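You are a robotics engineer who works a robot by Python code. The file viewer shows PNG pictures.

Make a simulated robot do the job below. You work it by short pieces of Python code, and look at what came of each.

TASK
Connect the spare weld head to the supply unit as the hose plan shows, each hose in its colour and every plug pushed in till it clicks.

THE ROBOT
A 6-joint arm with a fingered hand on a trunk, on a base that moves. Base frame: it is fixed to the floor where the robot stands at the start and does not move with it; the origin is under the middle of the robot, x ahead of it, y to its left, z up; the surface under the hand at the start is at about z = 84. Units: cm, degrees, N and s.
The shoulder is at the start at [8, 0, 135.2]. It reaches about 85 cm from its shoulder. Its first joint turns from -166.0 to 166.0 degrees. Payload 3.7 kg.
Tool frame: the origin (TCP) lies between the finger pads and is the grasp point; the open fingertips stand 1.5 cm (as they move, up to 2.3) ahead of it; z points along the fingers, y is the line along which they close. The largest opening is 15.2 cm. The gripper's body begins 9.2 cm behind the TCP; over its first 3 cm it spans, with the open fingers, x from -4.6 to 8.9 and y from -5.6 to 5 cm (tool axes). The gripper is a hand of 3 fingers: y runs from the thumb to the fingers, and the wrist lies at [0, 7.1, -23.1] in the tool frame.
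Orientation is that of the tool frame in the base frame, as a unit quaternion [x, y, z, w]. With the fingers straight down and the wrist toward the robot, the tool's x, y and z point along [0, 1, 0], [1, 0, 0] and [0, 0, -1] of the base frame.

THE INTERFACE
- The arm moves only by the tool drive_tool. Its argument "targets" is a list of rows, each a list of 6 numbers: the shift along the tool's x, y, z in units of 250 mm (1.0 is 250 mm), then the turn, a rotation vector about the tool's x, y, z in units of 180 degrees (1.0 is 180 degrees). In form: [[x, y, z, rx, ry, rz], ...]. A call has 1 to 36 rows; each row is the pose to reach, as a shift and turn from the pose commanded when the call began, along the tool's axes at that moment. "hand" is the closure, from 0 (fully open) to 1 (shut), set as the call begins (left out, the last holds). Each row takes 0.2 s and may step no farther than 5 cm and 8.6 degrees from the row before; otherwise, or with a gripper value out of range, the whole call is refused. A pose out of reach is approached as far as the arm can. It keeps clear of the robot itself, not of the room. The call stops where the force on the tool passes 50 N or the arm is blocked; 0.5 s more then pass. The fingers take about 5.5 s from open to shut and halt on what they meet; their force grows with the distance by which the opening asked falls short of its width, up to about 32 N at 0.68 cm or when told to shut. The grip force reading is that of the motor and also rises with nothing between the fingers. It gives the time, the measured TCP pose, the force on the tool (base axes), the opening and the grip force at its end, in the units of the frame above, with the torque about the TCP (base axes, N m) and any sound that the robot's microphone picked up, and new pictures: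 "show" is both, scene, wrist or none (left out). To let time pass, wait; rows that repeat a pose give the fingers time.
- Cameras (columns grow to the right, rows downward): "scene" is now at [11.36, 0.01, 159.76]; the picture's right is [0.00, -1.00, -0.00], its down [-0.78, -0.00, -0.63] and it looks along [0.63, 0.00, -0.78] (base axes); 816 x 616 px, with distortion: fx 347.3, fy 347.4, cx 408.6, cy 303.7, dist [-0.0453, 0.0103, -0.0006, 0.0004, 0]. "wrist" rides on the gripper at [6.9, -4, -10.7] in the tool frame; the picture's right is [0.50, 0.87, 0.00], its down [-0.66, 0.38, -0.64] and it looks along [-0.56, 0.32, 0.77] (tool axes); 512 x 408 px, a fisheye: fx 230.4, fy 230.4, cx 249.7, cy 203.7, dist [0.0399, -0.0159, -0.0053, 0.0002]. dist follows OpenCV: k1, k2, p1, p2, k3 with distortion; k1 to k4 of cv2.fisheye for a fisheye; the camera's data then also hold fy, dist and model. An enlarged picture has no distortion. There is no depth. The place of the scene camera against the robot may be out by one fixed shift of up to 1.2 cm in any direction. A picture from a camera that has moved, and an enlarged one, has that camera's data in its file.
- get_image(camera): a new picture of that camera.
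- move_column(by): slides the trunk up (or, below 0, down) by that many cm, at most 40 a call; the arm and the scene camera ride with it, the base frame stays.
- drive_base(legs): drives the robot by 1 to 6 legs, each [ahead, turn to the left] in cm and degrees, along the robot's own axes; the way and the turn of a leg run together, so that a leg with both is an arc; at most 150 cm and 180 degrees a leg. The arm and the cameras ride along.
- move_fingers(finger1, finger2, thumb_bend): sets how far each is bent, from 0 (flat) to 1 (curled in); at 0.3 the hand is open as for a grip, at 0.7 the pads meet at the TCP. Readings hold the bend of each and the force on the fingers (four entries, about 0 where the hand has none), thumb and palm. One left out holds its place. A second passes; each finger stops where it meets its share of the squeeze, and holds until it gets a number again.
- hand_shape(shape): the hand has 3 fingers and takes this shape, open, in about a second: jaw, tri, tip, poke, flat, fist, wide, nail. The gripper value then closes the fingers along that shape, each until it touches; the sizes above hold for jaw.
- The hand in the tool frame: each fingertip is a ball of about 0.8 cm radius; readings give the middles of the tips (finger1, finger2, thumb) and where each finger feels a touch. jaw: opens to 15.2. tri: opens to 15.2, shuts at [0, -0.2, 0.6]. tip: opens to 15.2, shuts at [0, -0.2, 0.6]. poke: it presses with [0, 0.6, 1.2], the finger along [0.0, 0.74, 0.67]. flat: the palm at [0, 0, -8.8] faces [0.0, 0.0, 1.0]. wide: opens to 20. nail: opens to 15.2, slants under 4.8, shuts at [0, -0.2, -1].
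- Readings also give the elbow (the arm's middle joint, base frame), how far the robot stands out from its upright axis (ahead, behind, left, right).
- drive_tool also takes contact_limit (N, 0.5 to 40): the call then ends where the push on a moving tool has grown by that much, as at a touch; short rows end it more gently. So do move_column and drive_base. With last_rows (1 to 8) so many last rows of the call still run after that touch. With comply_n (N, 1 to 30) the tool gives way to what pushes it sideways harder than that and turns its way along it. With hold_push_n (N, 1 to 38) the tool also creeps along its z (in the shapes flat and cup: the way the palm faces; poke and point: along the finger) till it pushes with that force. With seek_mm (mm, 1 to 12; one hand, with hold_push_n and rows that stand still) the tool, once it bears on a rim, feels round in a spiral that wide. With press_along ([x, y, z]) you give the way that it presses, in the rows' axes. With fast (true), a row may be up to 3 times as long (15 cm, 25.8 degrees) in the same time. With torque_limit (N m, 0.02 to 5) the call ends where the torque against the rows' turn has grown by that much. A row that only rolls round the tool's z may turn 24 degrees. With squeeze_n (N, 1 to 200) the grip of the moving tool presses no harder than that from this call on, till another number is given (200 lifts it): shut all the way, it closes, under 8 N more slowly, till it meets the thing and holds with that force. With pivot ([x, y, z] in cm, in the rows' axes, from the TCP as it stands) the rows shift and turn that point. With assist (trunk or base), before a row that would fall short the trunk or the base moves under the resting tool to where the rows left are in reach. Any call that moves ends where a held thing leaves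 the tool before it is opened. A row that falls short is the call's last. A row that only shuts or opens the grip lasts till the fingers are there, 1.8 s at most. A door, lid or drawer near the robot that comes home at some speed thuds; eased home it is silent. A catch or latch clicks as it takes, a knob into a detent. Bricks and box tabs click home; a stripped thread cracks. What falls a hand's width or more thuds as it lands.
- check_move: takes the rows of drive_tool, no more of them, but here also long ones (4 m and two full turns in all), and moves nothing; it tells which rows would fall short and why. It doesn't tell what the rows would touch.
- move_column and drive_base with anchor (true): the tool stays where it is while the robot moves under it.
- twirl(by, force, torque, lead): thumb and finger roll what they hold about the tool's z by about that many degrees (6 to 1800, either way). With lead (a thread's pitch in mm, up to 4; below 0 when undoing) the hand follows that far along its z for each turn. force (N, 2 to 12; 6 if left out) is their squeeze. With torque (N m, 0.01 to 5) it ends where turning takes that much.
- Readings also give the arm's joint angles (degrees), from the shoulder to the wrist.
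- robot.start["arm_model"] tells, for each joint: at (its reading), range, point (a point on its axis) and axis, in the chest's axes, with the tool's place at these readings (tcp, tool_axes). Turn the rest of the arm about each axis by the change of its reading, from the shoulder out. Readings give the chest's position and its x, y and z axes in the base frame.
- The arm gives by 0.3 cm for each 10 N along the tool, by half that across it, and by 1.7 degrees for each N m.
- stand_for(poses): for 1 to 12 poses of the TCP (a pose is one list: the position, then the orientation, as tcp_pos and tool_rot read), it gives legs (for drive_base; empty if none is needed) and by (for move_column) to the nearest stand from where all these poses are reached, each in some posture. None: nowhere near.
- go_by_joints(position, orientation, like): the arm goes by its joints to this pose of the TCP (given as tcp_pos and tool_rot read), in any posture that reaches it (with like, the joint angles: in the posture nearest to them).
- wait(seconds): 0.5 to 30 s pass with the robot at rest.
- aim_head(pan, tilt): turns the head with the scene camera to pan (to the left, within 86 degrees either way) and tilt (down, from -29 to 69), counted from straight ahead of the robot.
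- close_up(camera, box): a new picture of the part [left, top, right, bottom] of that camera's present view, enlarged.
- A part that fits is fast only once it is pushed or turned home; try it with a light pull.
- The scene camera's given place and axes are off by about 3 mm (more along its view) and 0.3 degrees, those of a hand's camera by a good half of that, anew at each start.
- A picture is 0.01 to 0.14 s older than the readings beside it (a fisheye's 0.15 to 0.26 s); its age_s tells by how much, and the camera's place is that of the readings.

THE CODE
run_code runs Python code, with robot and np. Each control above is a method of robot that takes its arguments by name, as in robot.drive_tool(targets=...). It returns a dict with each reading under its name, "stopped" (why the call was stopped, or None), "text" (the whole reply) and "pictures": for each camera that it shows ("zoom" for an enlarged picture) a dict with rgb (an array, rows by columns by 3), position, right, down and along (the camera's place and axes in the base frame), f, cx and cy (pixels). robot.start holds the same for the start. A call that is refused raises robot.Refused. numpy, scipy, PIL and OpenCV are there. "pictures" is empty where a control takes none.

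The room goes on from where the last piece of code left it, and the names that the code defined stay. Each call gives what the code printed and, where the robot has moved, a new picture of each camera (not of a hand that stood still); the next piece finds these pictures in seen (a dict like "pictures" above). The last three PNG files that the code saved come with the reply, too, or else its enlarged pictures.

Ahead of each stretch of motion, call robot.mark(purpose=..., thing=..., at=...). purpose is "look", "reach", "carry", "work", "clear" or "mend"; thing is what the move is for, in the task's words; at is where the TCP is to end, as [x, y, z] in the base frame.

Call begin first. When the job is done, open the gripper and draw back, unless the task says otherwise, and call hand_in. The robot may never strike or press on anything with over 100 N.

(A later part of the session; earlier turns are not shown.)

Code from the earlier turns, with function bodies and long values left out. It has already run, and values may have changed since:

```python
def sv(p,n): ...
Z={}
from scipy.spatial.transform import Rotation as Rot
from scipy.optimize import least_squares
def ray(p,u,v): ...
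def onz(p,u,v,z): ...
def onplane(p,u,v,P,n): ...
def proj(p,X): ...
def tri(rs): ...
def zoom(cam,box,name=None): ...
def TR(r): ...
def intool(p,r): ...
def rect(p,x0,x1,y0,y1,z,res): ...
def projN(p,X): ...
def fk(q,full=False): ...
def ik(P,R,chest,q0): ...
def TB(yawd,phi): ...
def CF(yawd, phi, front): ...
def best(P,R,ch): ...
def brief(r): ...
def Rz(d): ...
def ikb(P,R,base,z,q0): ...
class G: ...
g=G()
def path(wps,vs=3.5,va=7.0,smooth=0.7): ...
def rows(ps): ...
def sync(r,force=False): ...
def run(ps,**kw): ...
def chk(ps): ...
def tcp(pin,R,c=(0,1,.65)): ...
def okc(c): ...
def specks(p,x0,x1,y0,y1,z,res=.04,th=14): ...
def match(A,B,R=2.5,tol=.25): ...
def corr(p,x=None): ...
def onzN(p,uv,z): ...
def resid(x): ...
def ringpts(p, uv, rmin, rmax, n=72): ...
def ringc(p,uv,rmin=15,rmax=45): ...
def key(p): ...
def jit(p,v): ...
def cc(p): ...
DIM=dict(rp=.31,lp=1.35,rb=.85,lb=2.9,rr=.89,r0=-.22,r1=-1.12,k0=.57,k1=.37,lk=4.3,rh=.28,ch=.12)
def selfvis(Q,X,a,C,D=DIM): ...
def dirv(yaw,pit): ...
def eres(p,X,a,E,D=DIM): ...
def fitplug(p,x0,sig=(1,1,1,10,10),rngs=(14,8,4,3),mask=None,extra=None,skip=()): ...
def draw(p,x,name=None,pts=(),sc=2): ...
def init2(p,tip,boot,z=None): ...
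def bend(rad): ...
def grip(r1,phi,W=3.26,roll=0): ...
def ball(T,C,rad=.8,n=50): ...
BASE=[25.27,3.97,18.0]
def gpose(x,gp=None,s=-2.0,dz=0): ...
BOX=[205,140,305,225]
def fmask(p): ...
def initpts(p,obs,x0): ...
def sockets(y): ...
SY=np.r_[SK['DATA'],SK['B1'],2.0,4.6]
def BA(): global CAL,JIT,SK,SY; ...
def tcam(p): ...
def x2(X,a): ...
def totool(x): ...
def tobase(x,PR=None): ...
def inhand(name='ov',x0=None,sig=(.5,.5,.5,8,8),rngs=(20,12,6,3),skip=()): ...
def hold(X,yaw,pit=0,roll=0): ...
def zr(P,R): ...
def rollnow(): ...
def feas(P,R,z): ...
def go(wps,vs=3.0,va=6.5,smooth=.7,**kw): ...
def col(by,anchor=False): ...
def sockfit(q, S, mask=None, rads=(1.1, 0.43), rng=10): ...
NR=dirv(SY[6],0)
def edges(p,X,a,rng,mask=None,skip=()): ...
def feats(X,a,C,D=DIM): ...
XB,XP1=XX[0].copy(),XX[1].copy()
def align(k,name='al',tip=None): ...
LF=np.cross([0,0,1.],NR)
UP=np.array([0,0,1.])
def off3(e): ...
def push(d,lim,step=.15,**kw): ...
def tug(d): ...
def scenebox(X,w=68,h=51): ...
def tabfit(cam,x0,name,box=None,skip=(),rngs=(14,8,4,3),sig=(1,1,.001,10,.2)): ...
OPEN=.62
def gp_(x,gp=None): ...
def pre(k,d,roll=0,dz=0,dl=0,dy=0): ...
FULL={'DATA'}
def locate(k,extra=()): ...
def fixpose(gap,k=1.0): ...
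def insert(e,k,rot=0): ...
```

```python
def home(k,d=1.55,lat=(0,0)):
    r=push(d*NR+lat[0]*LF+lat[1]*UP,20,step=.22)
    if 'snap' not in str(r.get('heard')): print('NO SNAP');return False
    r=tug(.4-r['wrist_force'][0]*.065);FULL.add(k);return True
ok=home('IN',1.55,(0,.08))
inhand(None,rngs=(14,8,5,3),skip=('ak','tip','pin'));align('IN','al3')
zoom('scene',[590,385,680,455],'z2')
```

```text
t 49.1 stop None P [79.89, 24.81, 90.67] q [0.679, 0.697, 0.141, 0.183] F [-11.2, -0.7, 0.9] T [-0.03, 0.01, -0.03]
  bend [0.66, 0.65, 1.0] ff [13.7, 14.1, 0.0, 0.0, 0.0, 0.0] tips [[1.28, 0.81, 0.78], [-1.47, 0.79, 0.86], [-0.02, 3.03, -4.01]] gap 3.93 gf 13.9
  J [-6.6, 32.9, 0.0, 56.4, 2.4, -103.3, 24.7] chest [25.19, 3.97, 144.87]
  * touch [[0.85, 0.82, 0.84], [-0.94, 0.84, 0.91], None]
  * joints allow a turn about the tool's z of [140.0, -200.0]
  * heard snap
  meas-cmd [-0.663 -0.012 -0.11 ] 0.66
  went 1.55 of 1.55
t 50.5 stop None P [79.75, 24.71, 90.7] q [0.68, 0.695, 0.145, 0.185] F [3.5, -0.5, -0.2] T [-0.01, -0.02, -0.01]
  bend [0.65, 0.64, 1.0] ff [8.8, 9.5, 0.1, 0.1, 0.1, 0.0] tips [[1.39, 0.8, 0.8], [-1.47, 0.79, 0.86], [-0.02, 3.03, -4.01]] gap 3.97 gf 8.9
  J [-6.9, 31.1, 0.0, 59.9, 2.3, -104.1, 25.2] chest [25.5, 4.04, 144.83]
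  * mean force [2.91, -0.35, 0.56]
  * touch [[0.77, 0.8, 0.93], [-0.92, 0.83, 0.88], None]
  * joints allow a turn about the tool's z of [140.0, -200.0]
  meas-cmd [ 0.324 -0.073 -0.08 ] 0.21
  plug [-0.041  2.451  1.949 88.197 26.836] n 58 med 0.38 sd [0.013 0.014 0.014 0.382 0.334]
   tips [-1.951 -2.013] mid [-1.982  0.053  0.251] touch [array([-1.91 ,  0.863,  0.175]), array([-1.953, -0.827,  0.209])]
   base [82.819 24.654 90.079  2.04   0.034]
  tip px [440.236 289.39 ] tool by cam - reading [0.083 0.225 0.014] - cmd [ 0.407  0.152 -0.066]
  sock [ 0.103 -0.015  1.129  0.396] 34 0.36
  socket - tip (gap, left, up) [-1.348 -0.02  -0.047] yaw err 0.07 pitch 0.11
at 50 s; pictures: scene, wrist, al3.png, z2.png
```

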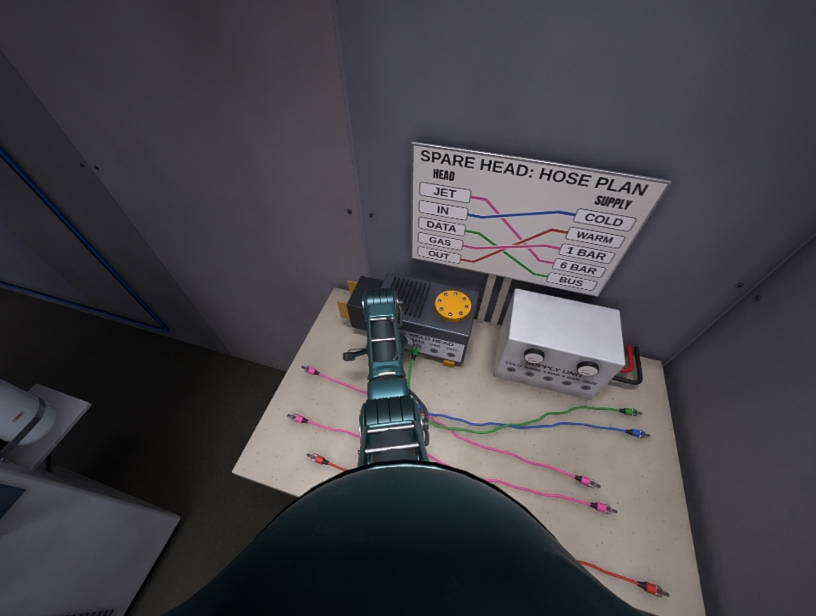

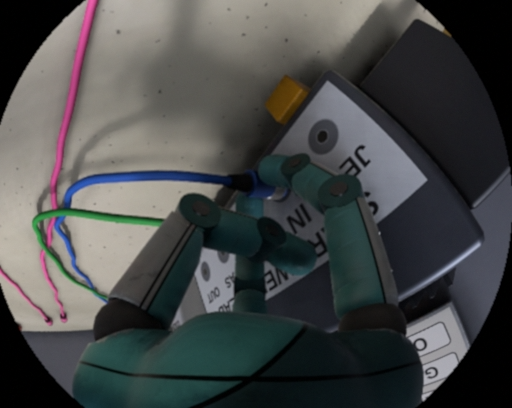

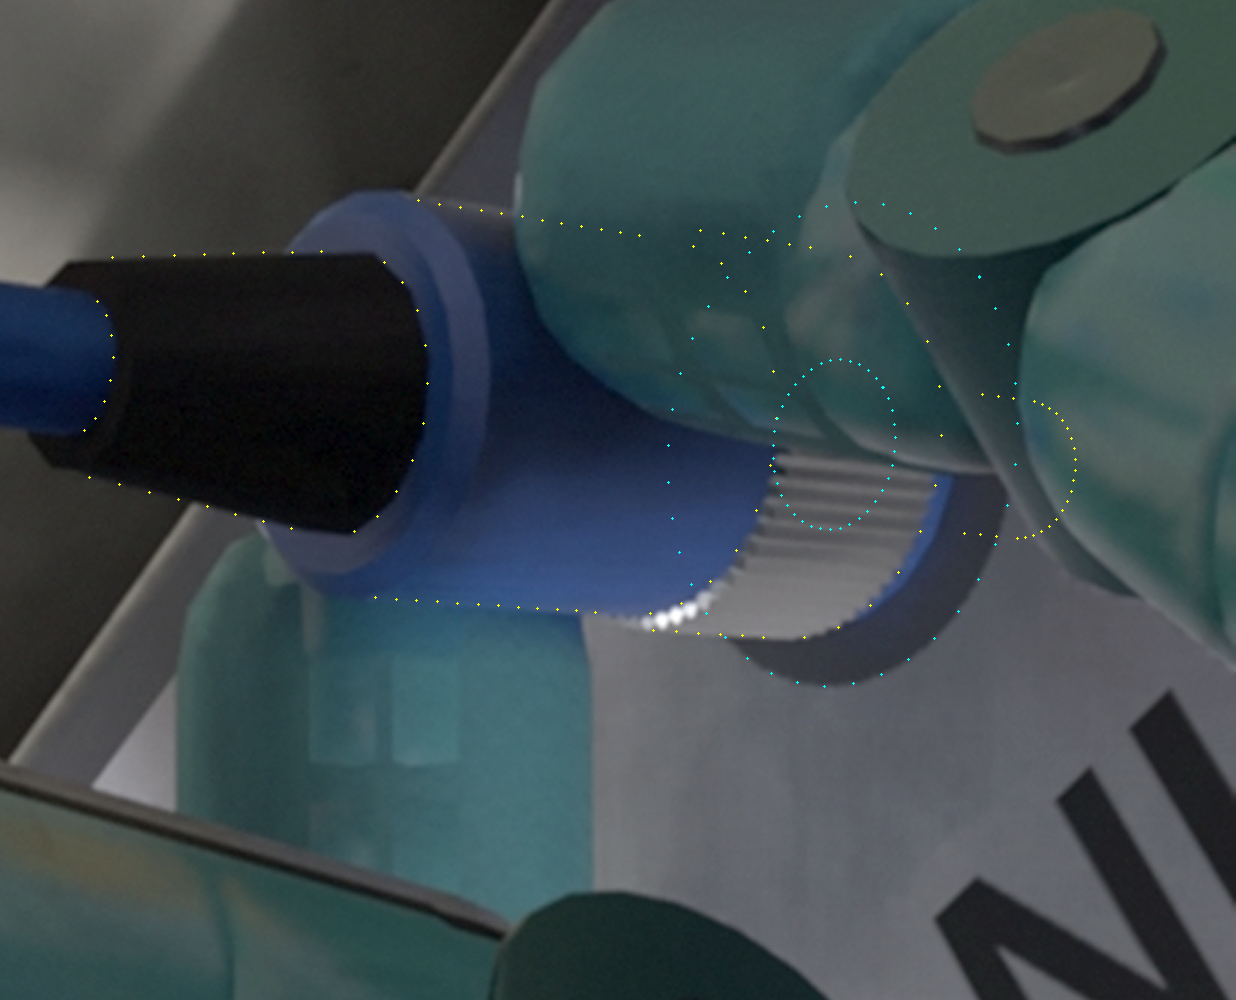

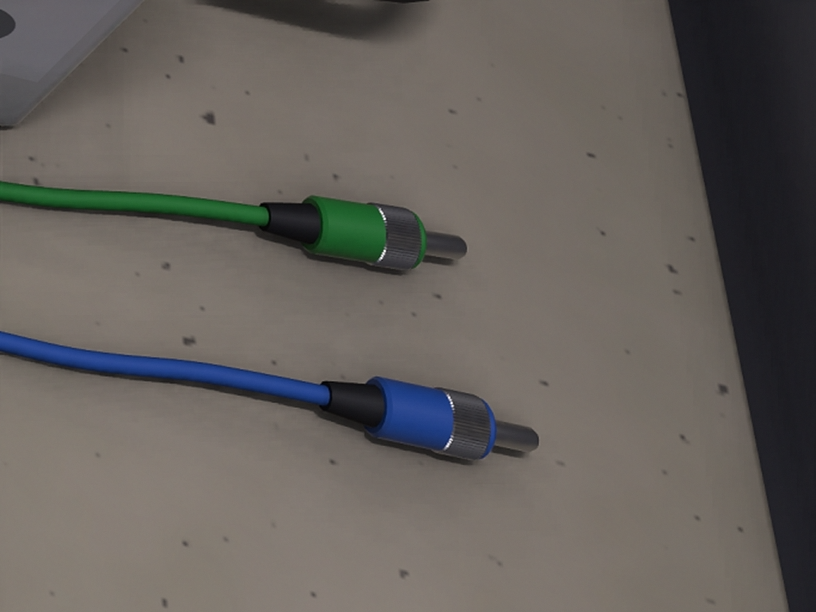

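```python
q=cc(Z['z2']);XGR=fitplug(q,init2(q,(463,247),(263,216)),sig=(1,1,.001,10,.2));XBR=fitplug(q,init2(q,(535,440),(324,395)),sig=(1,1,.001,10,.2))
q=cc(Z['pl']);XP2=init2(q,(100,397),(213,393));XRL=init2(q,(238,517),(354,519))
XP1s=tabfit('scene',XP1,'t1');XP2=tabfit('scene',XP2,'t2');XRL=tabfit('scene',XRL,'t3')
def zr(P,R):
    zs=[z for z in range(116,149) if feas(P,R,z)];return (zs[0],zs[-1]) if zs else None
for n,x_ in dict(p1=XP1s,p2=XP2,r=XRL).items(): print(n,zr(*gp_(x_)))
for k in ('JET','GAS','OUT'): print(k,zr(*pre(k,3)),zr(*pre(k,-2)))
```

```text
plug [ 84.459 -37.435  84.93  -81.994  -0.005] n 113 med 0.25 sd [0.008 0.007 0.001 0.172 0.162]
  plug [ 79.124 -38.831  84.93  -85.086  -0.017] n 113 med 0.25 sd [0.007 0.006 0.001 0.167 0.161]
  plug [70.093 47.583 84.9   85.389 -0.097] n 115 med 0.25 sd [0.005 0.006 0.001 0.14  0.179]
  plug [57.021 44.367 84.9   92.196 -0.065] n 115 med 0.23 sd [0.005 0.005 0.001 0.121 0.176]
  plug [50.066 35.257 84.9   88.535 -0.015] n 117 med 0.23 sd [0.004 0.004 0.001 0.102 0.174]
p1 (131, 144)
p2 (138, 148)
r (140, 148)
JET (142, 148) (139, 148)
GAS (145, 148) (143, 148)
OUT (145, 148) (143, 148)
at 50 s; pictures: t1.png, t2.png, t3.png
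```

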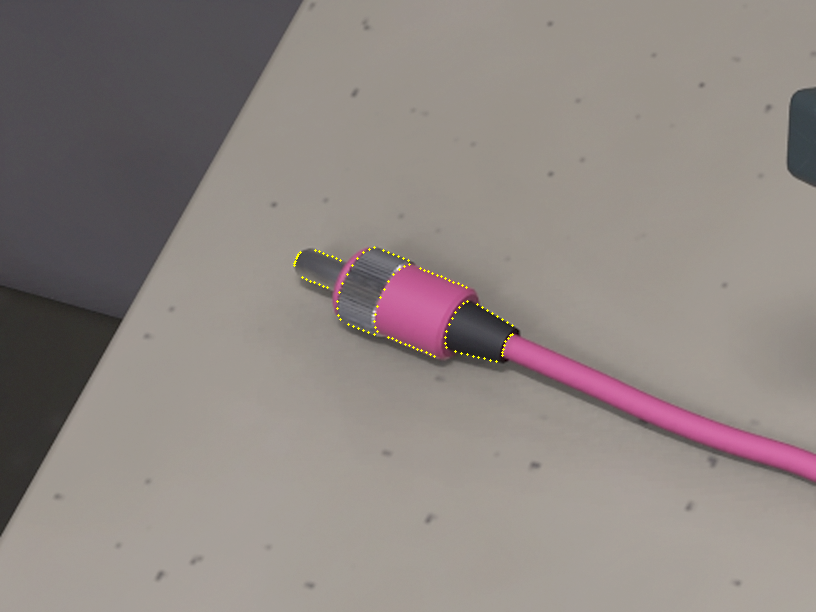

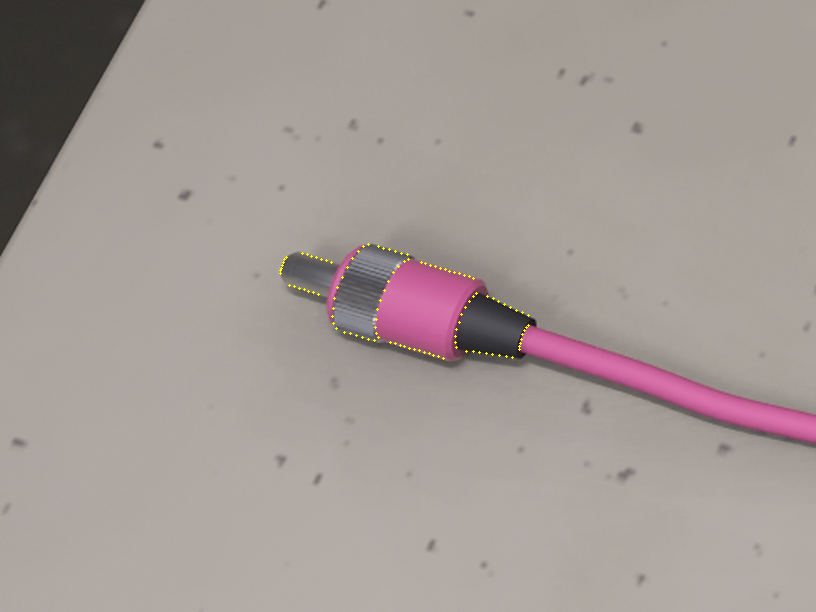

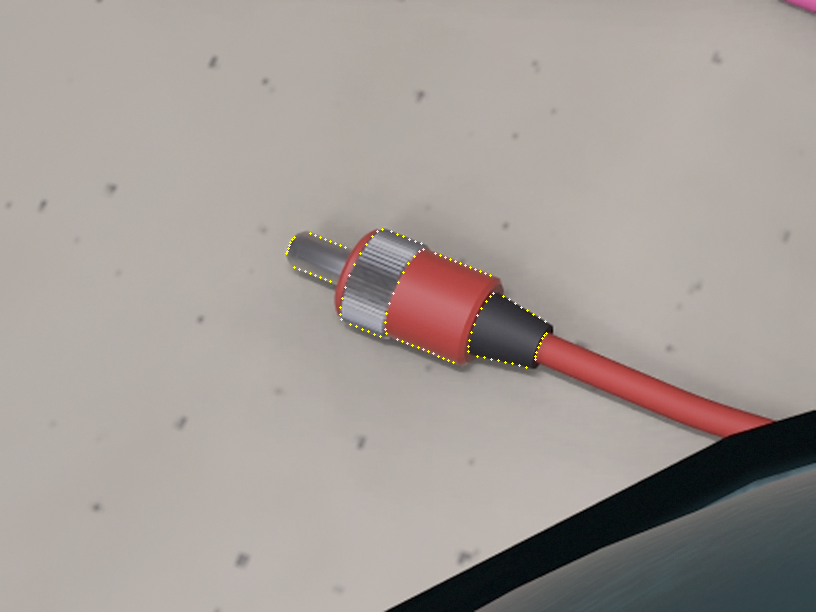

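```python
GPa=grip(1.62,30.5,W=2.806)
x_=(XP1+XP1s)/2;P,R=gp_(x_,GPa);print(ikb(P,R,BASE,144.87,g.r['joint angles']))
P=P+[-.05,-.1,.05]
def release(what,op=OPEN):
    robot.mark(purpose='clear',thing=what,at=(g.P+[-.5,0,2.6]).tolist())
    r=robot.move_fingers(finger1=op,finger2=op);brief(r);sync(r)
def down(P,R): return [(P+[0,0,4.0],R),(P+[0,0,1.2],R,1.2),(P,R,.5)]
def pinch(x,name='h1'):
    r=robot.move_fingers(finger1=0.72,finger2=0.72);brief(r);sync(r);inhand(name,x0=totool(x),skip=('ak',))
wps=[(g.P+[-.5,0,2.6],g.R,1.5),(tcp([76,35,92],TB(45,31)),TB(45,31))]+down(P,R)
c=chk(path(wps,3,6.5))
if okc(c):
    release('blue hose plug in IN')
    robot.mark(purpose='reach',thing='first pink hose, left plug',at=P.tolist())
    r=go(wps)
    x=tabfit('wrist',x_,None,box=BOX);d=gp_(x,GPa)[0]-TR(r)[0];print(d)
    if abs(d[0])<.3 and abs(d[1])<.5 and max(r['finger forces'])<4: pinch(x_)
```

```text
(array([-23.62 ,  47.636,   0.   ,  13.498,  -7.058, -68.138, -40.66 ]), np.float64(0.025140613091509573))
22 rows; every row is in reach
fingertips at the last pose, as now bent (base frame): [[68.6, 45.7, 85.0], [71.4, 45.5, 84.9], [70.0, 45.0, 90.3]]
t 51.4 stop None P [79.69, 24.87, 90.64] q [0.679, 0.696, 0.145, 0.184] F [-0.1, -0.2, -0.5] T [-0.01, 0.01, 0.0]
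  bend [0.61, 0.61, 1.0] ff [0.2, 0.0, 0.0, 0.0, 0.1, 0.0] tips [[2.05, 1.17, 0.64], [-2.11, 1.24, 0.7], [-0.02, 3.03, -4.01]] gap 3.91 gf 0.1
  J [-7.0, 31.0, 0.0, 60.0, 2.4, -104.3, 25.2] chest [25.39, 3.91, 144.91]
  * mean force [0.83, -0.4, 0.12]
  meas-cmd [ 0.264  0.087 -0.14 ] 0.35
t 56.2 stop None P [69.91, 44.49, 85.29] q [0.04, 0.964, 0.264, 0.01] F [0.5, 1.0, -0.3] T [-0.01, -0.01, -0.04]
  bend [0.62, 0.62, 1.0] ff [0.0, 0.0, 0.1, 0.1, 0.0, 0.0] tips [[2.0, 1.19, 0.73], [-2.05, 1.21, 0.59], [-0.02, 3.03, -4.01]] gap 3.87 gf 0.0
  J [-23.5, 46.1, 0.0, 17.0, -6.7, -70.0, -41.0] chest [25.39, 3.94, 144.91]
  * joints allow a turn about the tool's z of [0.0, -110.0]
  meas-cmd [ 0.127  0.101 -0.053] 0.17
  plug [70.052 47.543 84.9   84.434 -0.832] n 91 med 0.4 sd [0.006 0.007 0.001 0.124 0.128]
[-0.16  -0.044  0.003]
t 57.3 stop None P [70.02, 44.47, 85.59] q [0.041, 0.963, 0.265, 0.01] F [-1.0, -0.7, 5.3] T [0.04, -0.02, 0.02]
  bend [0.65, 0.65, 1.0] ff [10.5, 10.4, 0.0, 0.0, 0.1, 0.0] tips [[1.41, 0.81, 0.86], [-1.43, 0.8, 0.9], [-0.02, 3.03, -4.01]] gap 3.99 gf 10.2
  J [-23.5, 46.0, 0.0, 17.4, -6.7, -70.3, -41.1] chest [25.34, 3.94, 144.86]
  * mean force [-0.08, -0.51, 2.33]
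  * touch [[0.87, 0.8, 0.9], [-0.75, 0.81, 0.86], None]
  meas-cmd [0.237 0.081 0.247] 0.34
  plug [-0.104  2.45   2.222 91.56  30.988] n 66 med 0.3 sd [0.009 0.009 0.014 0.187 0.134]
   tips [-2.142 -2.064] mid [-2.103  0.049  0.303] touch [array([-2.118,  0.929,  0.271]), array([-2.092, -0.69 ,  0.333])]
   base [70.396 47.692 84.934 83.826 -0.235]
at 57 s; pictures: scene, wrist, h1.png
```

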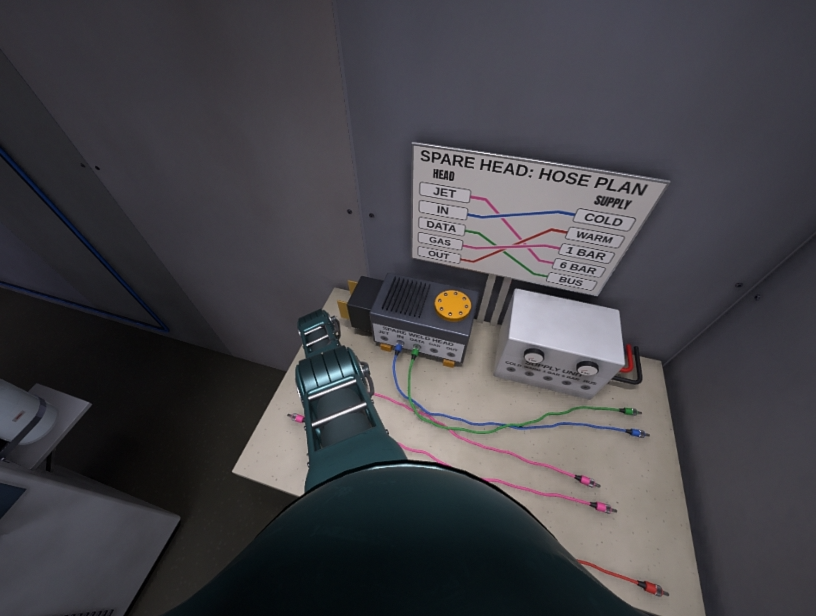

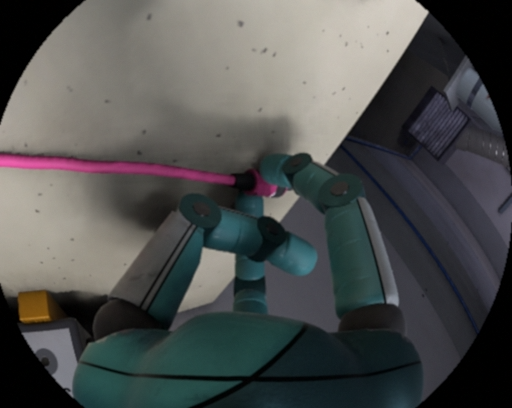

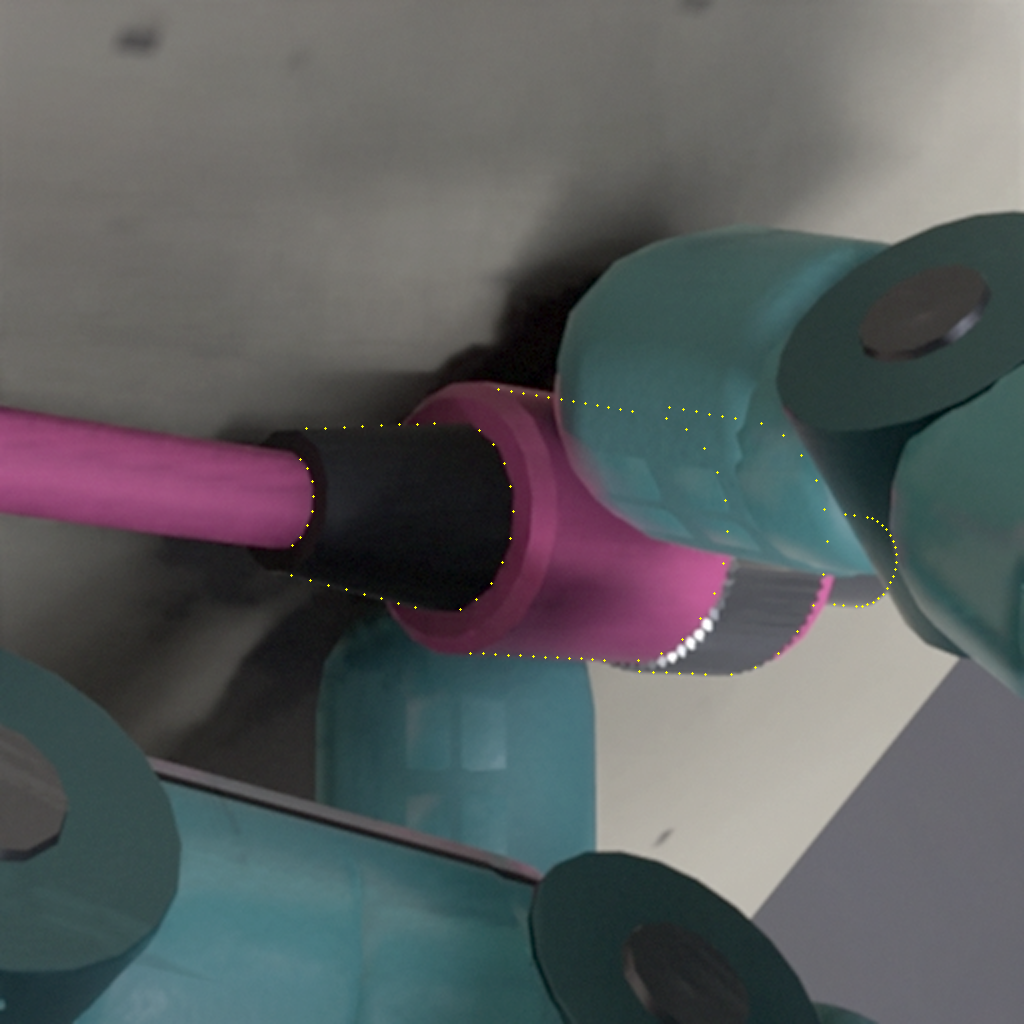

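```python
BIAS=np.array([.2,.07,-.1])
def pre(k,d,roll=0,dz=0,dl=0,dy=0): return hold(SK[k]-(DIM['lp']+d)*NR+dz*UP+dl*LF-BIAS,SY[6]+dy,0,roll)
def antic(dyaw,dpit):
    c=g.h[:3]-2*dirv(*g.h[3:]);g.h[3]+=dyaw;g.h[4]+=dpit;g.h[:3]=c+2*dirv(*g.h[3:])
antic(-2,-2)
robot.mark(purpose='carry',thing='first pink hose plug to JET on the weld head',at=pre('JET',.5,-3)[0].tolist())
r=go([(g.P+[0,0,3],g.R,1.5),hold([75,40,90],50,0,-3),pre('JET',3.2,-3,0,1.0,5),pre('JET',1.0,-3)+(1.2,),pre('JET',.5,-3)+(.25,)])
inhand(None,skip=('ak',));locate('JET',('OUT',));align('JET','al1')
```

```text
t 61.8 stop None P [77.67, 29.26, 90.62] q [0.67, 0.699, 0.164, 0.189] F [-0.8, 0.1, -0.6] T [0.02, 0.03, -0.03]
  bend [0.65, 0.65, 1.0] ff [9.6, 9.6, 0.0, 0.1, 0.1, 0.1] tips [[1.41, 0.81, 0.86], [-1.43, 0.8, 0.9], [-0.02, 3.03, -4.01]] gap 3.99 gf 9.6
  J [-13.0, 29.7, 0.0, 62.2, 3.2, -102.9, 30.0] chest [25.44, 3.99, 144.77]
  * touch [[0.77, 0.84, 0.82], [-0.81, 0.84, 1.01], None]
  * joints allow a turn about the tool's z of [140.0, -210.0]
  meas-cmd [ 0.189  0.053 -0.231] 0.34
  plug [-0.041  2.533  2.169 89.319 26.767] n 67 med 0.51 sd [0.012 0.014 0.015 0.336 0.331]
   tips [-2.113 -2.134] mid [-2.123  0.051  0.373] touch [array([-2.111,  0.831,  0.446]), array([-2.042, -0.749,  0.268])]
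   base [80.936 29.29  89.947  2.472  2.08 ]
  sock [ 0.109 -0.136  1.117  0.447] 24 0.19
  sock [ 0.031 -0.137  1.115  0.433] 120 0.47
  jit [ 0.053 -0.131  0.099 -0.008 -0.016 -0.001] res [0.004 0.002]
  tip px [441.643 284.171] tool by cam - reading [0.075 0.026 0.203] - cmd [ 0.264  0.078 -0.028]
  sock [ 0.005 -0.005  1.116  0.445] 25 0.18
  socket - tip (gap, left, up) [ 0.393 -0.02  -0.137] yaw err 0.39 pitch 2.13
at 62 s; pictures: scene, wrist, al1.png
```

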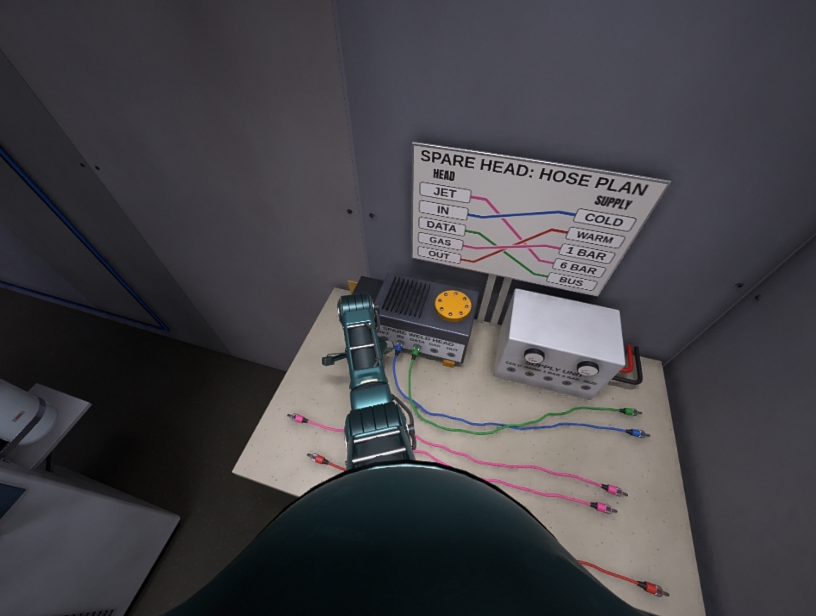

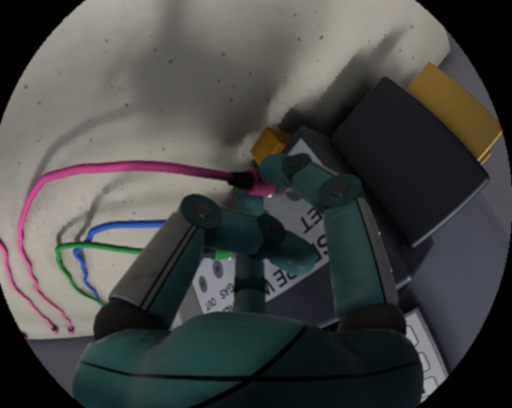

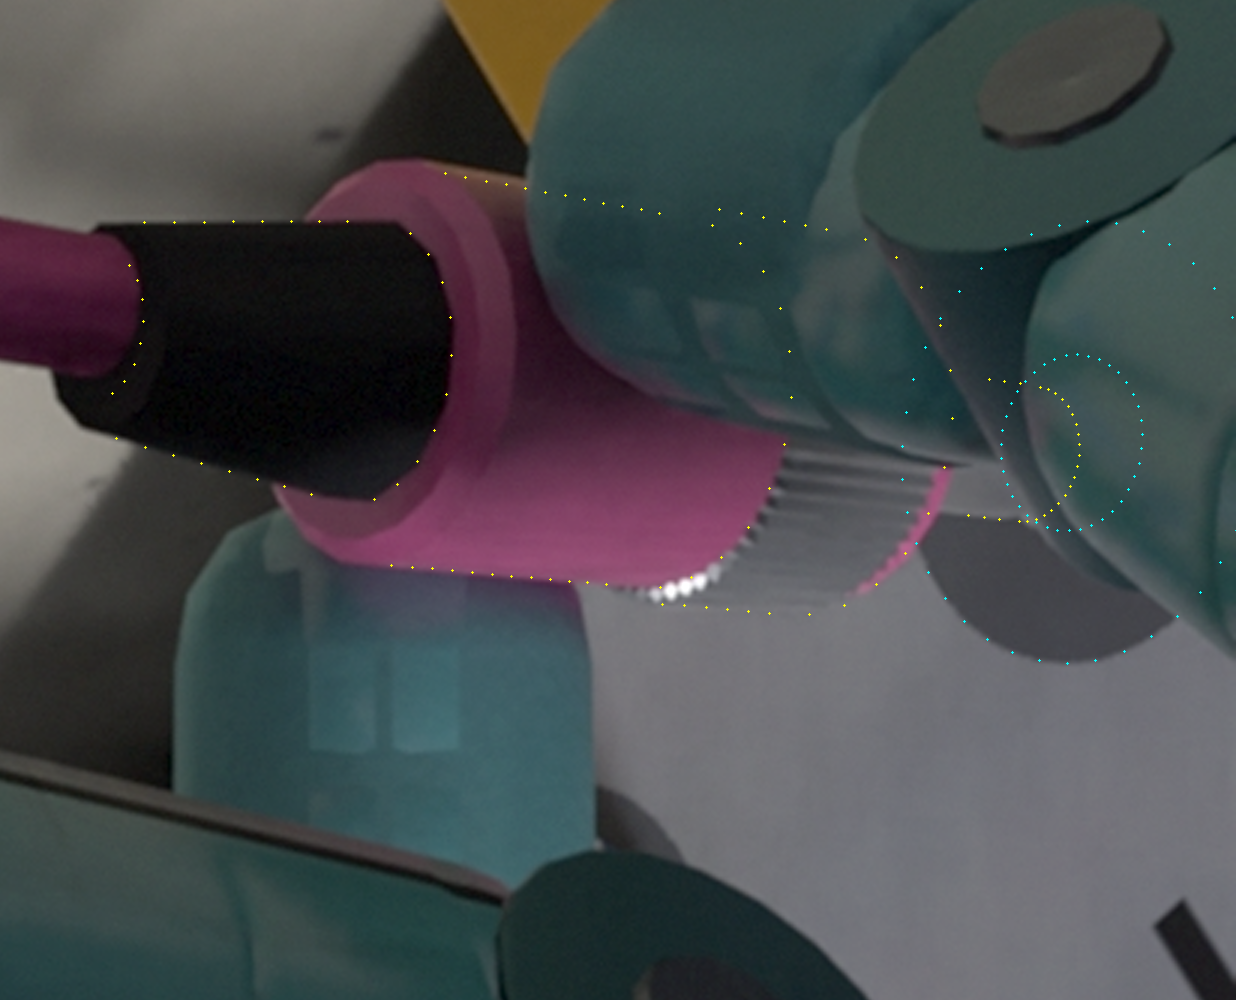

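```python
def insert(e,k,rot=.6):
    g.e=np.array(e,float);b=TR(g.r)[0]-g.P
    d0=min(e[0],.3)-.05;Pa,Ra=fixpose(d0,rot)
    ps=path([(Pa,Ra,.2)])
    ps+=[(Pa+NR*d,Ra) for d in np.r_[.08,np.linspace(.2,d0+.8,5)]]
    r=run(ps,contact_limit=7.5)
    dep=(TR(r)[0]-b-Pa)@NR-d0;print('  depth',round(dep,2))
    if r['stopped']: g.R=Ra;g.P=Pa+NR*(dep+d0)
    inhand(None,rngs=(14,8,5,3),skip=('ak','tip','pin'));e2=align(k,'al2')
    if dep<.4 or e2[0]>-.3 or max(abs(e2[1:]))>.12: print('NOT IN');return False
    ok=home(k,1.6)
    inhand(None,rngs=(14,8,5,3),skip=('ak','tip','pin'));align(k,'al2');return ok
robot.mark(purpose='work',thing='first pink hose plug into JET',at=(g.P+1.8*NR).tolist())
ok=insert([.39,-.02,-.10],'JET')
```

```text
t 63.7 stop None P [78.54, 29.38, 90.79] q [0.675, 0.698, 0.154, 0.182] F [-4.1, 0.4, 0.1] T [-0.02, 0.0, -0.03]
  bend [0.65, 0.65, 1.0] ff [11.0, 11.1, 0.0, 0.0, 0.1, 0.1] tips [[1.41, 0.81, 0.86], [-1.43, 0.8, 0.9], [-0.02, 3.03, -4.01]] gap 3.98 gf 11.3
  J [-12.0, 33.1, 0.0, 56.3, 3.9, -101.7, 29.4] chest [25.39, 4.02, 144.86]
  * touch [[0.84, 0.85, 0.94], [-0.83, 0.77, 1.03], None]
  * joints allow a turn about the tool's z of [140.0, -210.0]
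  meas-cmd [-0.146  0.133 -0.064] 0.32
  depth 0.47
  plug [-0.04   2.484  2.12  89.304 26.476] n 60 med 0.61 sd [0.015 0.017 0.017 0.444 0.392]
   tips [-2.044 -2.066] mid [-2.055  0.05   0.361] touch [array([-1.979,  0.9  ,  0.332]), array([-2.028, -0.769,  0.207])]
   base [81.722 29.377 90.058  1.941  0.965]
  tip px [439.635 284.999] tool by cam - reading [ 0.042 -0.061 -0.013] - cmd [-0.104  0.072 -0.077]
  sock [-0.044 -0.07   1.129  0.434] 32 0.29
  socket - tip (gap, left, up) [-0.359 -0.045 -0.062] yaw err 0.03 pitch 0.89
t 65.7 stop None P [79.59, 29.43, 90.75] q [0.675, 0.699, 0.15, 0.18] F [-12.1, -0.8, 1.2] T [0.0, -0.02, -0.03]
  bend [0.65, 0.65, 1.0] ff [13.5, 14.3, 0.0, 0.0, 0.1, 0.1] tips [[1.41, 0.81, 0.86], [-1.43, 0.8, 0.9], [-0.02, 3.03, -4.01]] gap 3.98 gf 13.9
  J [-11.3, 36.2, 0.0, 50.4, 3.8, -99.5, 28.4] chest [25.15, 3.92, 144.94]
  * touch [[0.77, 0.77, 0.84], [-0.68, 0.8, 0.91], None]
  * joints allow a turn about the tool's z of [140.0, -200.0]
  * heard snap
  meas-cmd [-0.695  0.129 -0.104] 0.75
  went 1.6 of 1.6
t 67.1 stop None P [79.42, 29.46, 90.7] q [0.675, 0.698, 0.155, 0.182] F [2.9, 1.0, -1.2] T [-0.04, -0.02, 0.01]
  bend [0.65, 0.65, 1.0] ff [9.5, 8.6, 0.0, 0.2, 0.1, 0.1] tips [[1.41, 0.81, 0.86], [-1.43, 0.8, 0.9], [-0.02, 3.03, -4.01]] gap 4.01 gf 9.1
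  J [-11.6, 34.3, 0.0, 54.4, 3.7, -100.7, 28.9] chest [25.66, 4.02, 144.95]
  * mean force [2.33, 1.18, -0.44]
  * touch [[0.79, 0.8, 0.93], [-0.78, 0.85, 1.02], None]
  * joints allow a turn about the tool's z of [140.0, -210.0]
  meas-cmd [ 0.321  0.199 -0.154] 0.3
  plug [-0.038  2.516  2.206 89.252 27.447] n 61 med 0.51 sd [0.022 0.028 0.016 0.677 0.674]
   tips [-2.117 -2.141] mid [-2.129  0.051  0.389] touch [array([-2.101,  0.851,  0.347]), array([-2.034, -0.72 ,  0.281])]
   base [82.672 29.459 89.91   1.958  0.073]
  tip px [439.934 281.258] tool by cam - reading [-0.001 -0.076  0.118] - cmd [ 0.32   0.123 -0.036]
  sock [-0.03  -0.127  1.12   0.365] 37 0.26
  socket - tip (gap, left, up) [-1.269 -0.069 -0.092] yaw err 0.04 pitch 0.13
at 67 s; pictures: scene, wrist, al2.png
```

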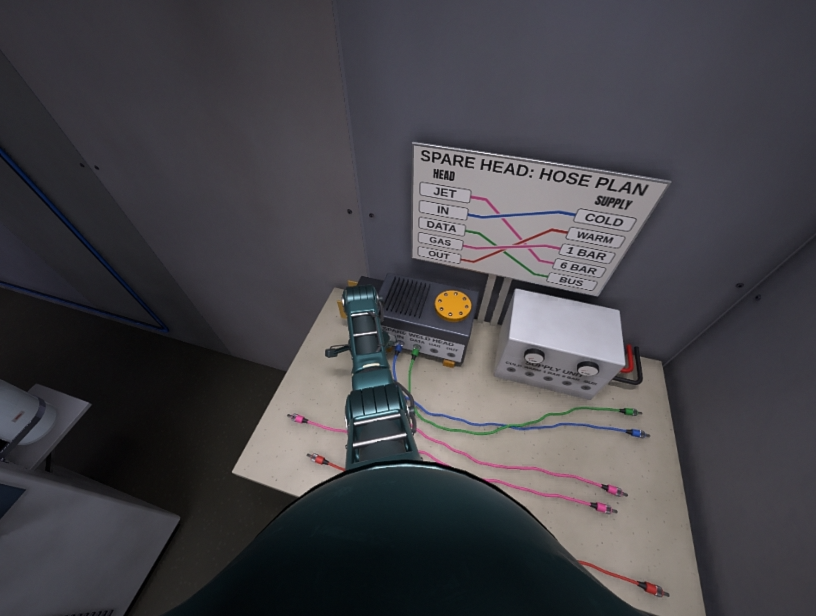

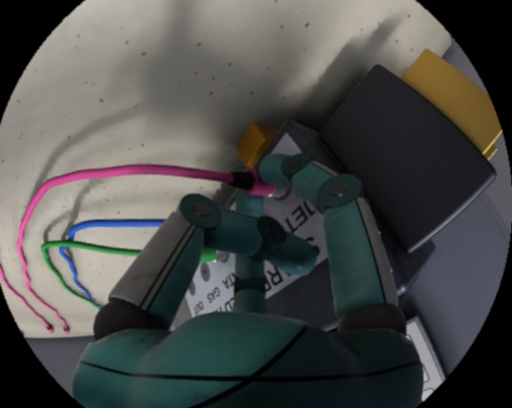

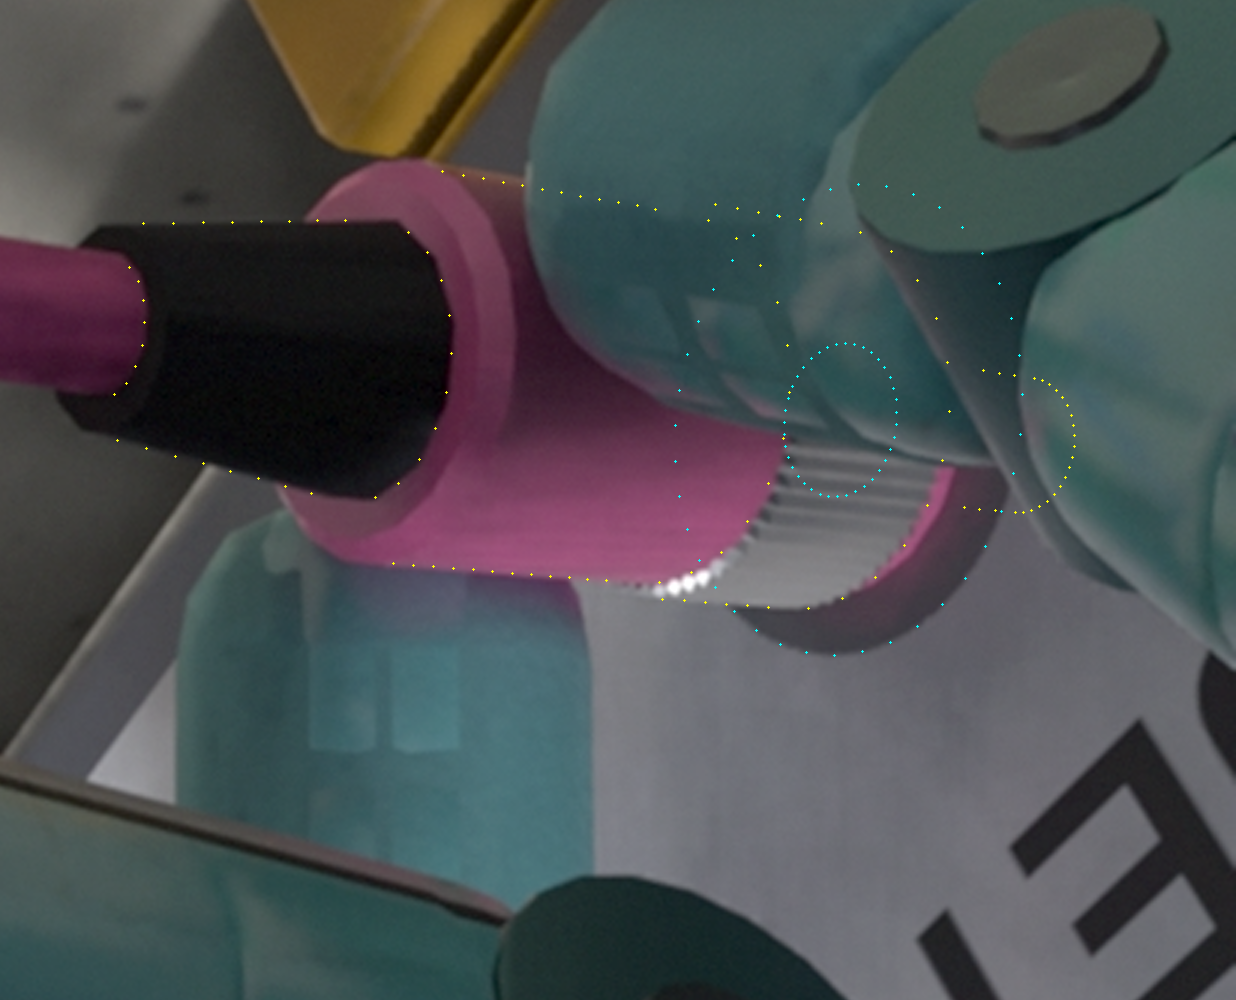

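```python
XP2b=tabfit('scene',XP2,'t2');x_=(XP2+XP2b)/2 if np.linalg.norm((XP2-XP2b)[:2])<.15 else XP2b
def ease(P,R,z,lim=-109,c=(0,.81,.62)):
    # lean the hand about the pinch, just enough for the wrist's range
    pc=P+R@np.array(c);sh=np.r_[BASE[:2],0]+Rz(BASE[2])@[8,0,0];d=pc-sh;d[2]=0;d/=np.linalg.norm(d);ax=np.cross(d,UP)
    for a in range(0,42,2):
        R2=Rot.from_rotvec(ax*np.radians(a)).as_matrix()@R;P2=pc-R2@np.array(c);q,e=ikb(P2,R2,BASE,z,[0,50,0,70,0,-80,0])
        if e<.05 and q[5]>lim: break
    if a: print('  lean',a)
    return P2,R2
P,R=gp_(x_);P=P+[-.12,-.1,.08]
release('first pink hose plug in JET')
col(2.9)
robot.mark(purpose='reach',thing='second pink hose, left plug',at=P.tolist())
r=go([ease(tcp([70,37,92.5],TB(45,30)),TB(45,30),147.7)]+down(P,R))
x=tabfit('wrist',x_,None,box=BOX);d=gp_(x)[0]-TR(r)[0];print(d)
if abs(d[0])<.3 and abs(d[1])<.5 and max(r['finger forces'])<4: pinch(x_)
```

```text
plug [57.019 44.371 84.9   92.218 -0.052] n 117 med 0.25 sd [0.004 0.005 0.001 0.119 0.173]
t 68.2 stop None P [79.19, 29.35, 90.77] q [0.675, 0.698, 0.156, 0.182] F [0.1, 0.1, 0.6] T [0.01, -0.04, 0.02]
  bend [0.62, 0.62, 1.0] ff [0.0, 0.1, 0.0, 0.0, 0.0, 0.1] tips [[2.02, 1.25, 0.66], [-2.05, 1.17, 0.63], [-0.02, 3.03, -4.01]] gap 3.91 gf 0.1
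  J [-11.6, 34.1, 0.0, 54.6, 3.7, -100.9, 29.0] chest [25.37, 3.98, 144.88]
  * mean force [0.66, 0.27, 0.06]
  meas-cmd [ 0.091  0.089 -0.084] 0.33
t 69.2 stop None P [79.29, 29.32, 93.62] q [0.675, 0.698, 0.156, 0.182] F [0.4, -0.4, 0.1] T [-0.03, -0.01, -0.01]
  bend [0.62, 0.62, 1.0] ff [0.0, 0.0, 0.1, 0.1, 0.1, 0.0] tips [[2.06, 1.24, 0.65], [-2.05, 1.17, 0.63], [-0.02, 3.03, -4.01]] gap 3.85 gf 0.0
  J [-11.6, 34.2, 0.0, 54.5, 3.7, -100.8, 29.0] chest [25.43, 4.01, 147.77]
  meas-cmd [ 0.191  0.059 -0.134] 0.33
t 73.8 stop None P [57.14, 41.3, 85.38] q [-0.018, 0.968, 0.25, -0.008] F [0.2, 0.8, -0.6] T [-0.03, -0.01, -0.02]
  bend [0.62, 0.62, 1.0] ff [0.1, 0.1, 0.0, 0.0, 0.0, 0.0] tips [[2.06, 1.24, 0.65], [-2.05, 1.17, 0.63], [-0.02, 3.03, -4.01]] gap 3.82 gf 0.1
  J [-32.6, 16.6, 0.0, 65.5, -7.0, -90.7, -41.3] chest [25.39, 3.99, 147.77]
  * joints allow a turn about the tool's z of [220.0, -110.0]
  meas-cmd [ 0.12   0.138 -0.02 ] 0.37
  plug [57.134 44.6   84.9   91.962 -0.041] n 95 med 0.24 sd [0.005 0.006 0.001 0.102 0.095]
[ 0.1    0.193 -0.06 ]
t 75.0 stop None P [57.2, 41.29, 85.69] q [-0.02, 0.968, 0.252, -0.007] F [-0.9, -1.1, 4.4] T [0.06, -0.01, 0.02]
  bend [0.65, 0.65, 1.0] ff [10.6, 10.3, 0.0, 0.1, 0.0, 0.1] tips [[1.38, 0.78, 0.87], [-1.31, 0.73, 0.85], [-0.02, 3.03, -4.01]] gap 4.0 gf 9.8
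  J [-32.6, 16.5, 0.0, 66.1, -7.0, -90.9, -41.4] chest [25.41, 3.92, 147.85]
  * mean force [-0.18, -0.22, 2.39]
  * touch [[0.89, 0.79, 0.83], [-0.78, 0.63, 0.88], None]
  meas-cmd [0.18  0.128 0.29 ] 0.35
  plug [-0.043  2.418  2.199 90.929 29.623] n 67 med 0.33 sd [0.009 0.009 0.014 0.176 0.131]
   tips [-2.101 -2.117] mid [-2.109  0.051  0.342] touch [array([-2.105,  0.906,  0.378]), array([-2.196, -0.766,  0.269])]
   base [57.106 44.473 84.949 91.613 -0.441]
at 75 s; pictures: scene, wrist, t2.png, h1.png
```

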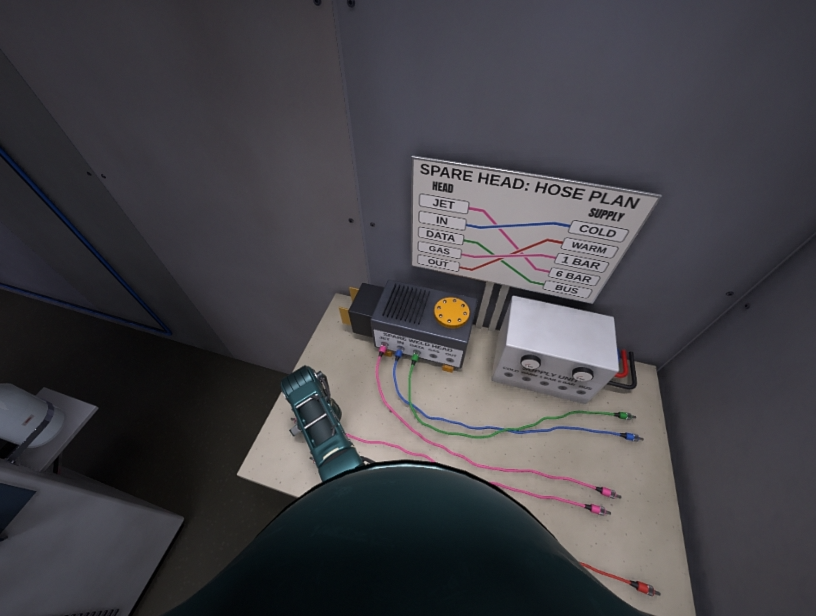

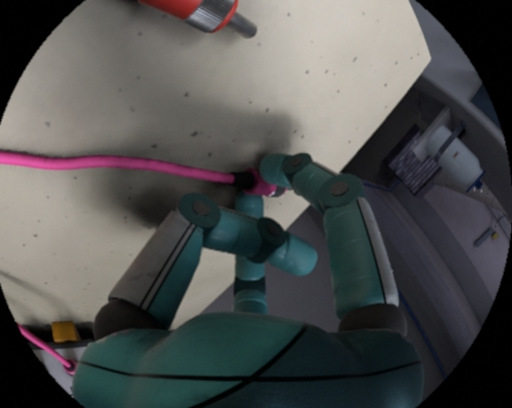

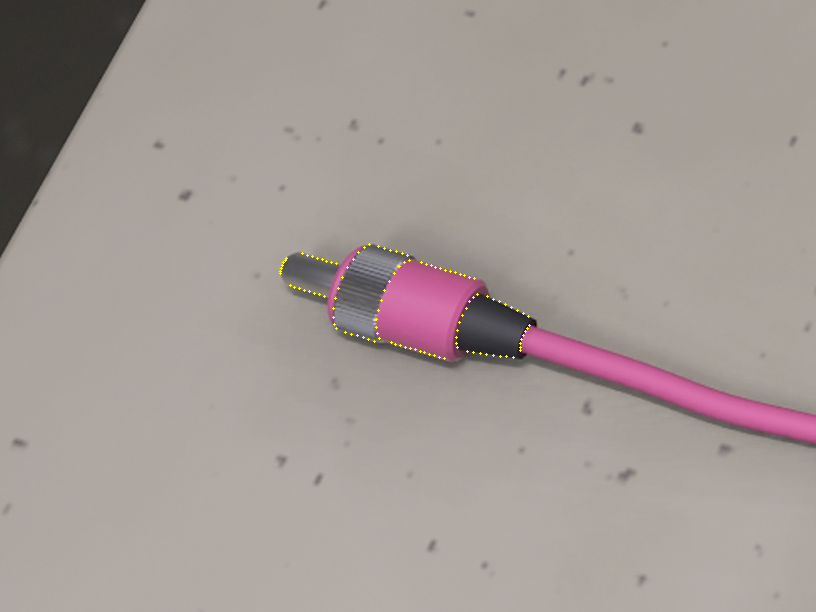

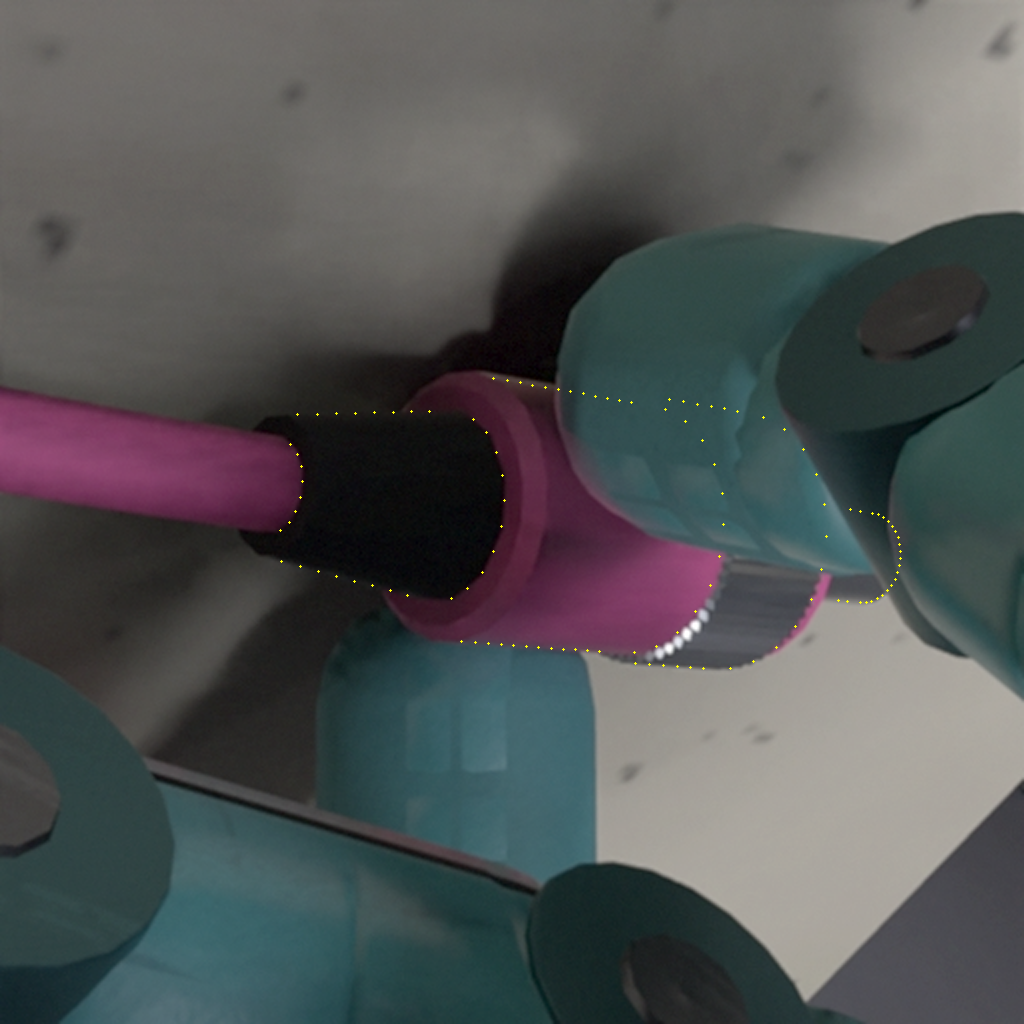

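```python
antic(-2,-3);ZC=147.7
robot.mark(purpose='carry',thing='second pink hose plug to GAS on the weld head',at=pre('GAS',.5,3)[0].tolist())
wps=[(g.P+[0,0,3],g.R,1.5),ease(*hold([63.5,38,92],60),ZC),ease(*hold([70.5,28,93.3],30),ZC),ease(*hold([75,18,93],10,0,2),ZC),ease(*pre('GAS',3.2,3,.6,-.3),ZC,-112),pre('GAS',1.0,3)+(1.0,),pre('GAS',.5,3)+(.2,)]
r=go(wps)
inhand(None,skip=('ak',));locate('GAS',('COLD',));align('GAS','al1')
```

```text
lean 6
  lean 10
  lean 8
t 79.9 stop None P [78.17, 15.33, 90.91] q [0.685, 0.69, 0.184, 0.141] F [0.4, -0.5, 0.4] T [0.02, 0.01, -0.03]
  bend [0.65, 0.65, 1.0] ff [9.3, 9.3, 0.0, 0.1, 0.0, 0.1] tips [[1.38, 0.78, 0.87], [-1.31, 0.73, 0.85], [-0.02, 3.03, -4.01]] gap 4.0 gf 9.2
  J [7.8, 21.1, 0.0, 71.1, 5.6, -104.8, 9.5] chest [25.42, 3.9, 147.7]
  * touch [[0.87, 0.85, 1.04], [-0.83, 0.74, 0.99], None]
  * joints allow a turn about the tool's z of [150.0, -180.0]
  meas-cmd [ 0.145  0.015 -0.037] 0.28
  plug [-0.039  2.455  2.174 90.752 26.805] n 66 med 0.46 sd [0.011 0.012 0.014 0.295 0.258]
   tips [-2.099 -2.121] mid [-2.11   0.052  0.406] touch [array([-1.954,  0.888,  0.283]), array([-2.055, -0.813,  0.288])]
   base [81.338 15.406 90.066  0.538 -0.214]
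  sock [-0.027 -0.079  1.11   0.276] 27 0.13
  sock [-0.204 -0.122  1.117  0.41 ] 108 0.51
  jit [ 0.077 -0.014  0.019 -0.048 -0.01   0.053] res [0.006 0.007]
  tip px [436.257 283.06 ] tool by cam - reading [ 0.145  0.022 -0.043] - cmd [ 0.29   0.037 -0.08 ]
  sock [0.015 0.004 1.113 0.261] 28 0.09
  socket - tip (gap, left, up) [0.394 0.127 0.058] yaw err -1.41 pitch -0.28
at 80 s; pictures: scene, wrist, al1.png
```

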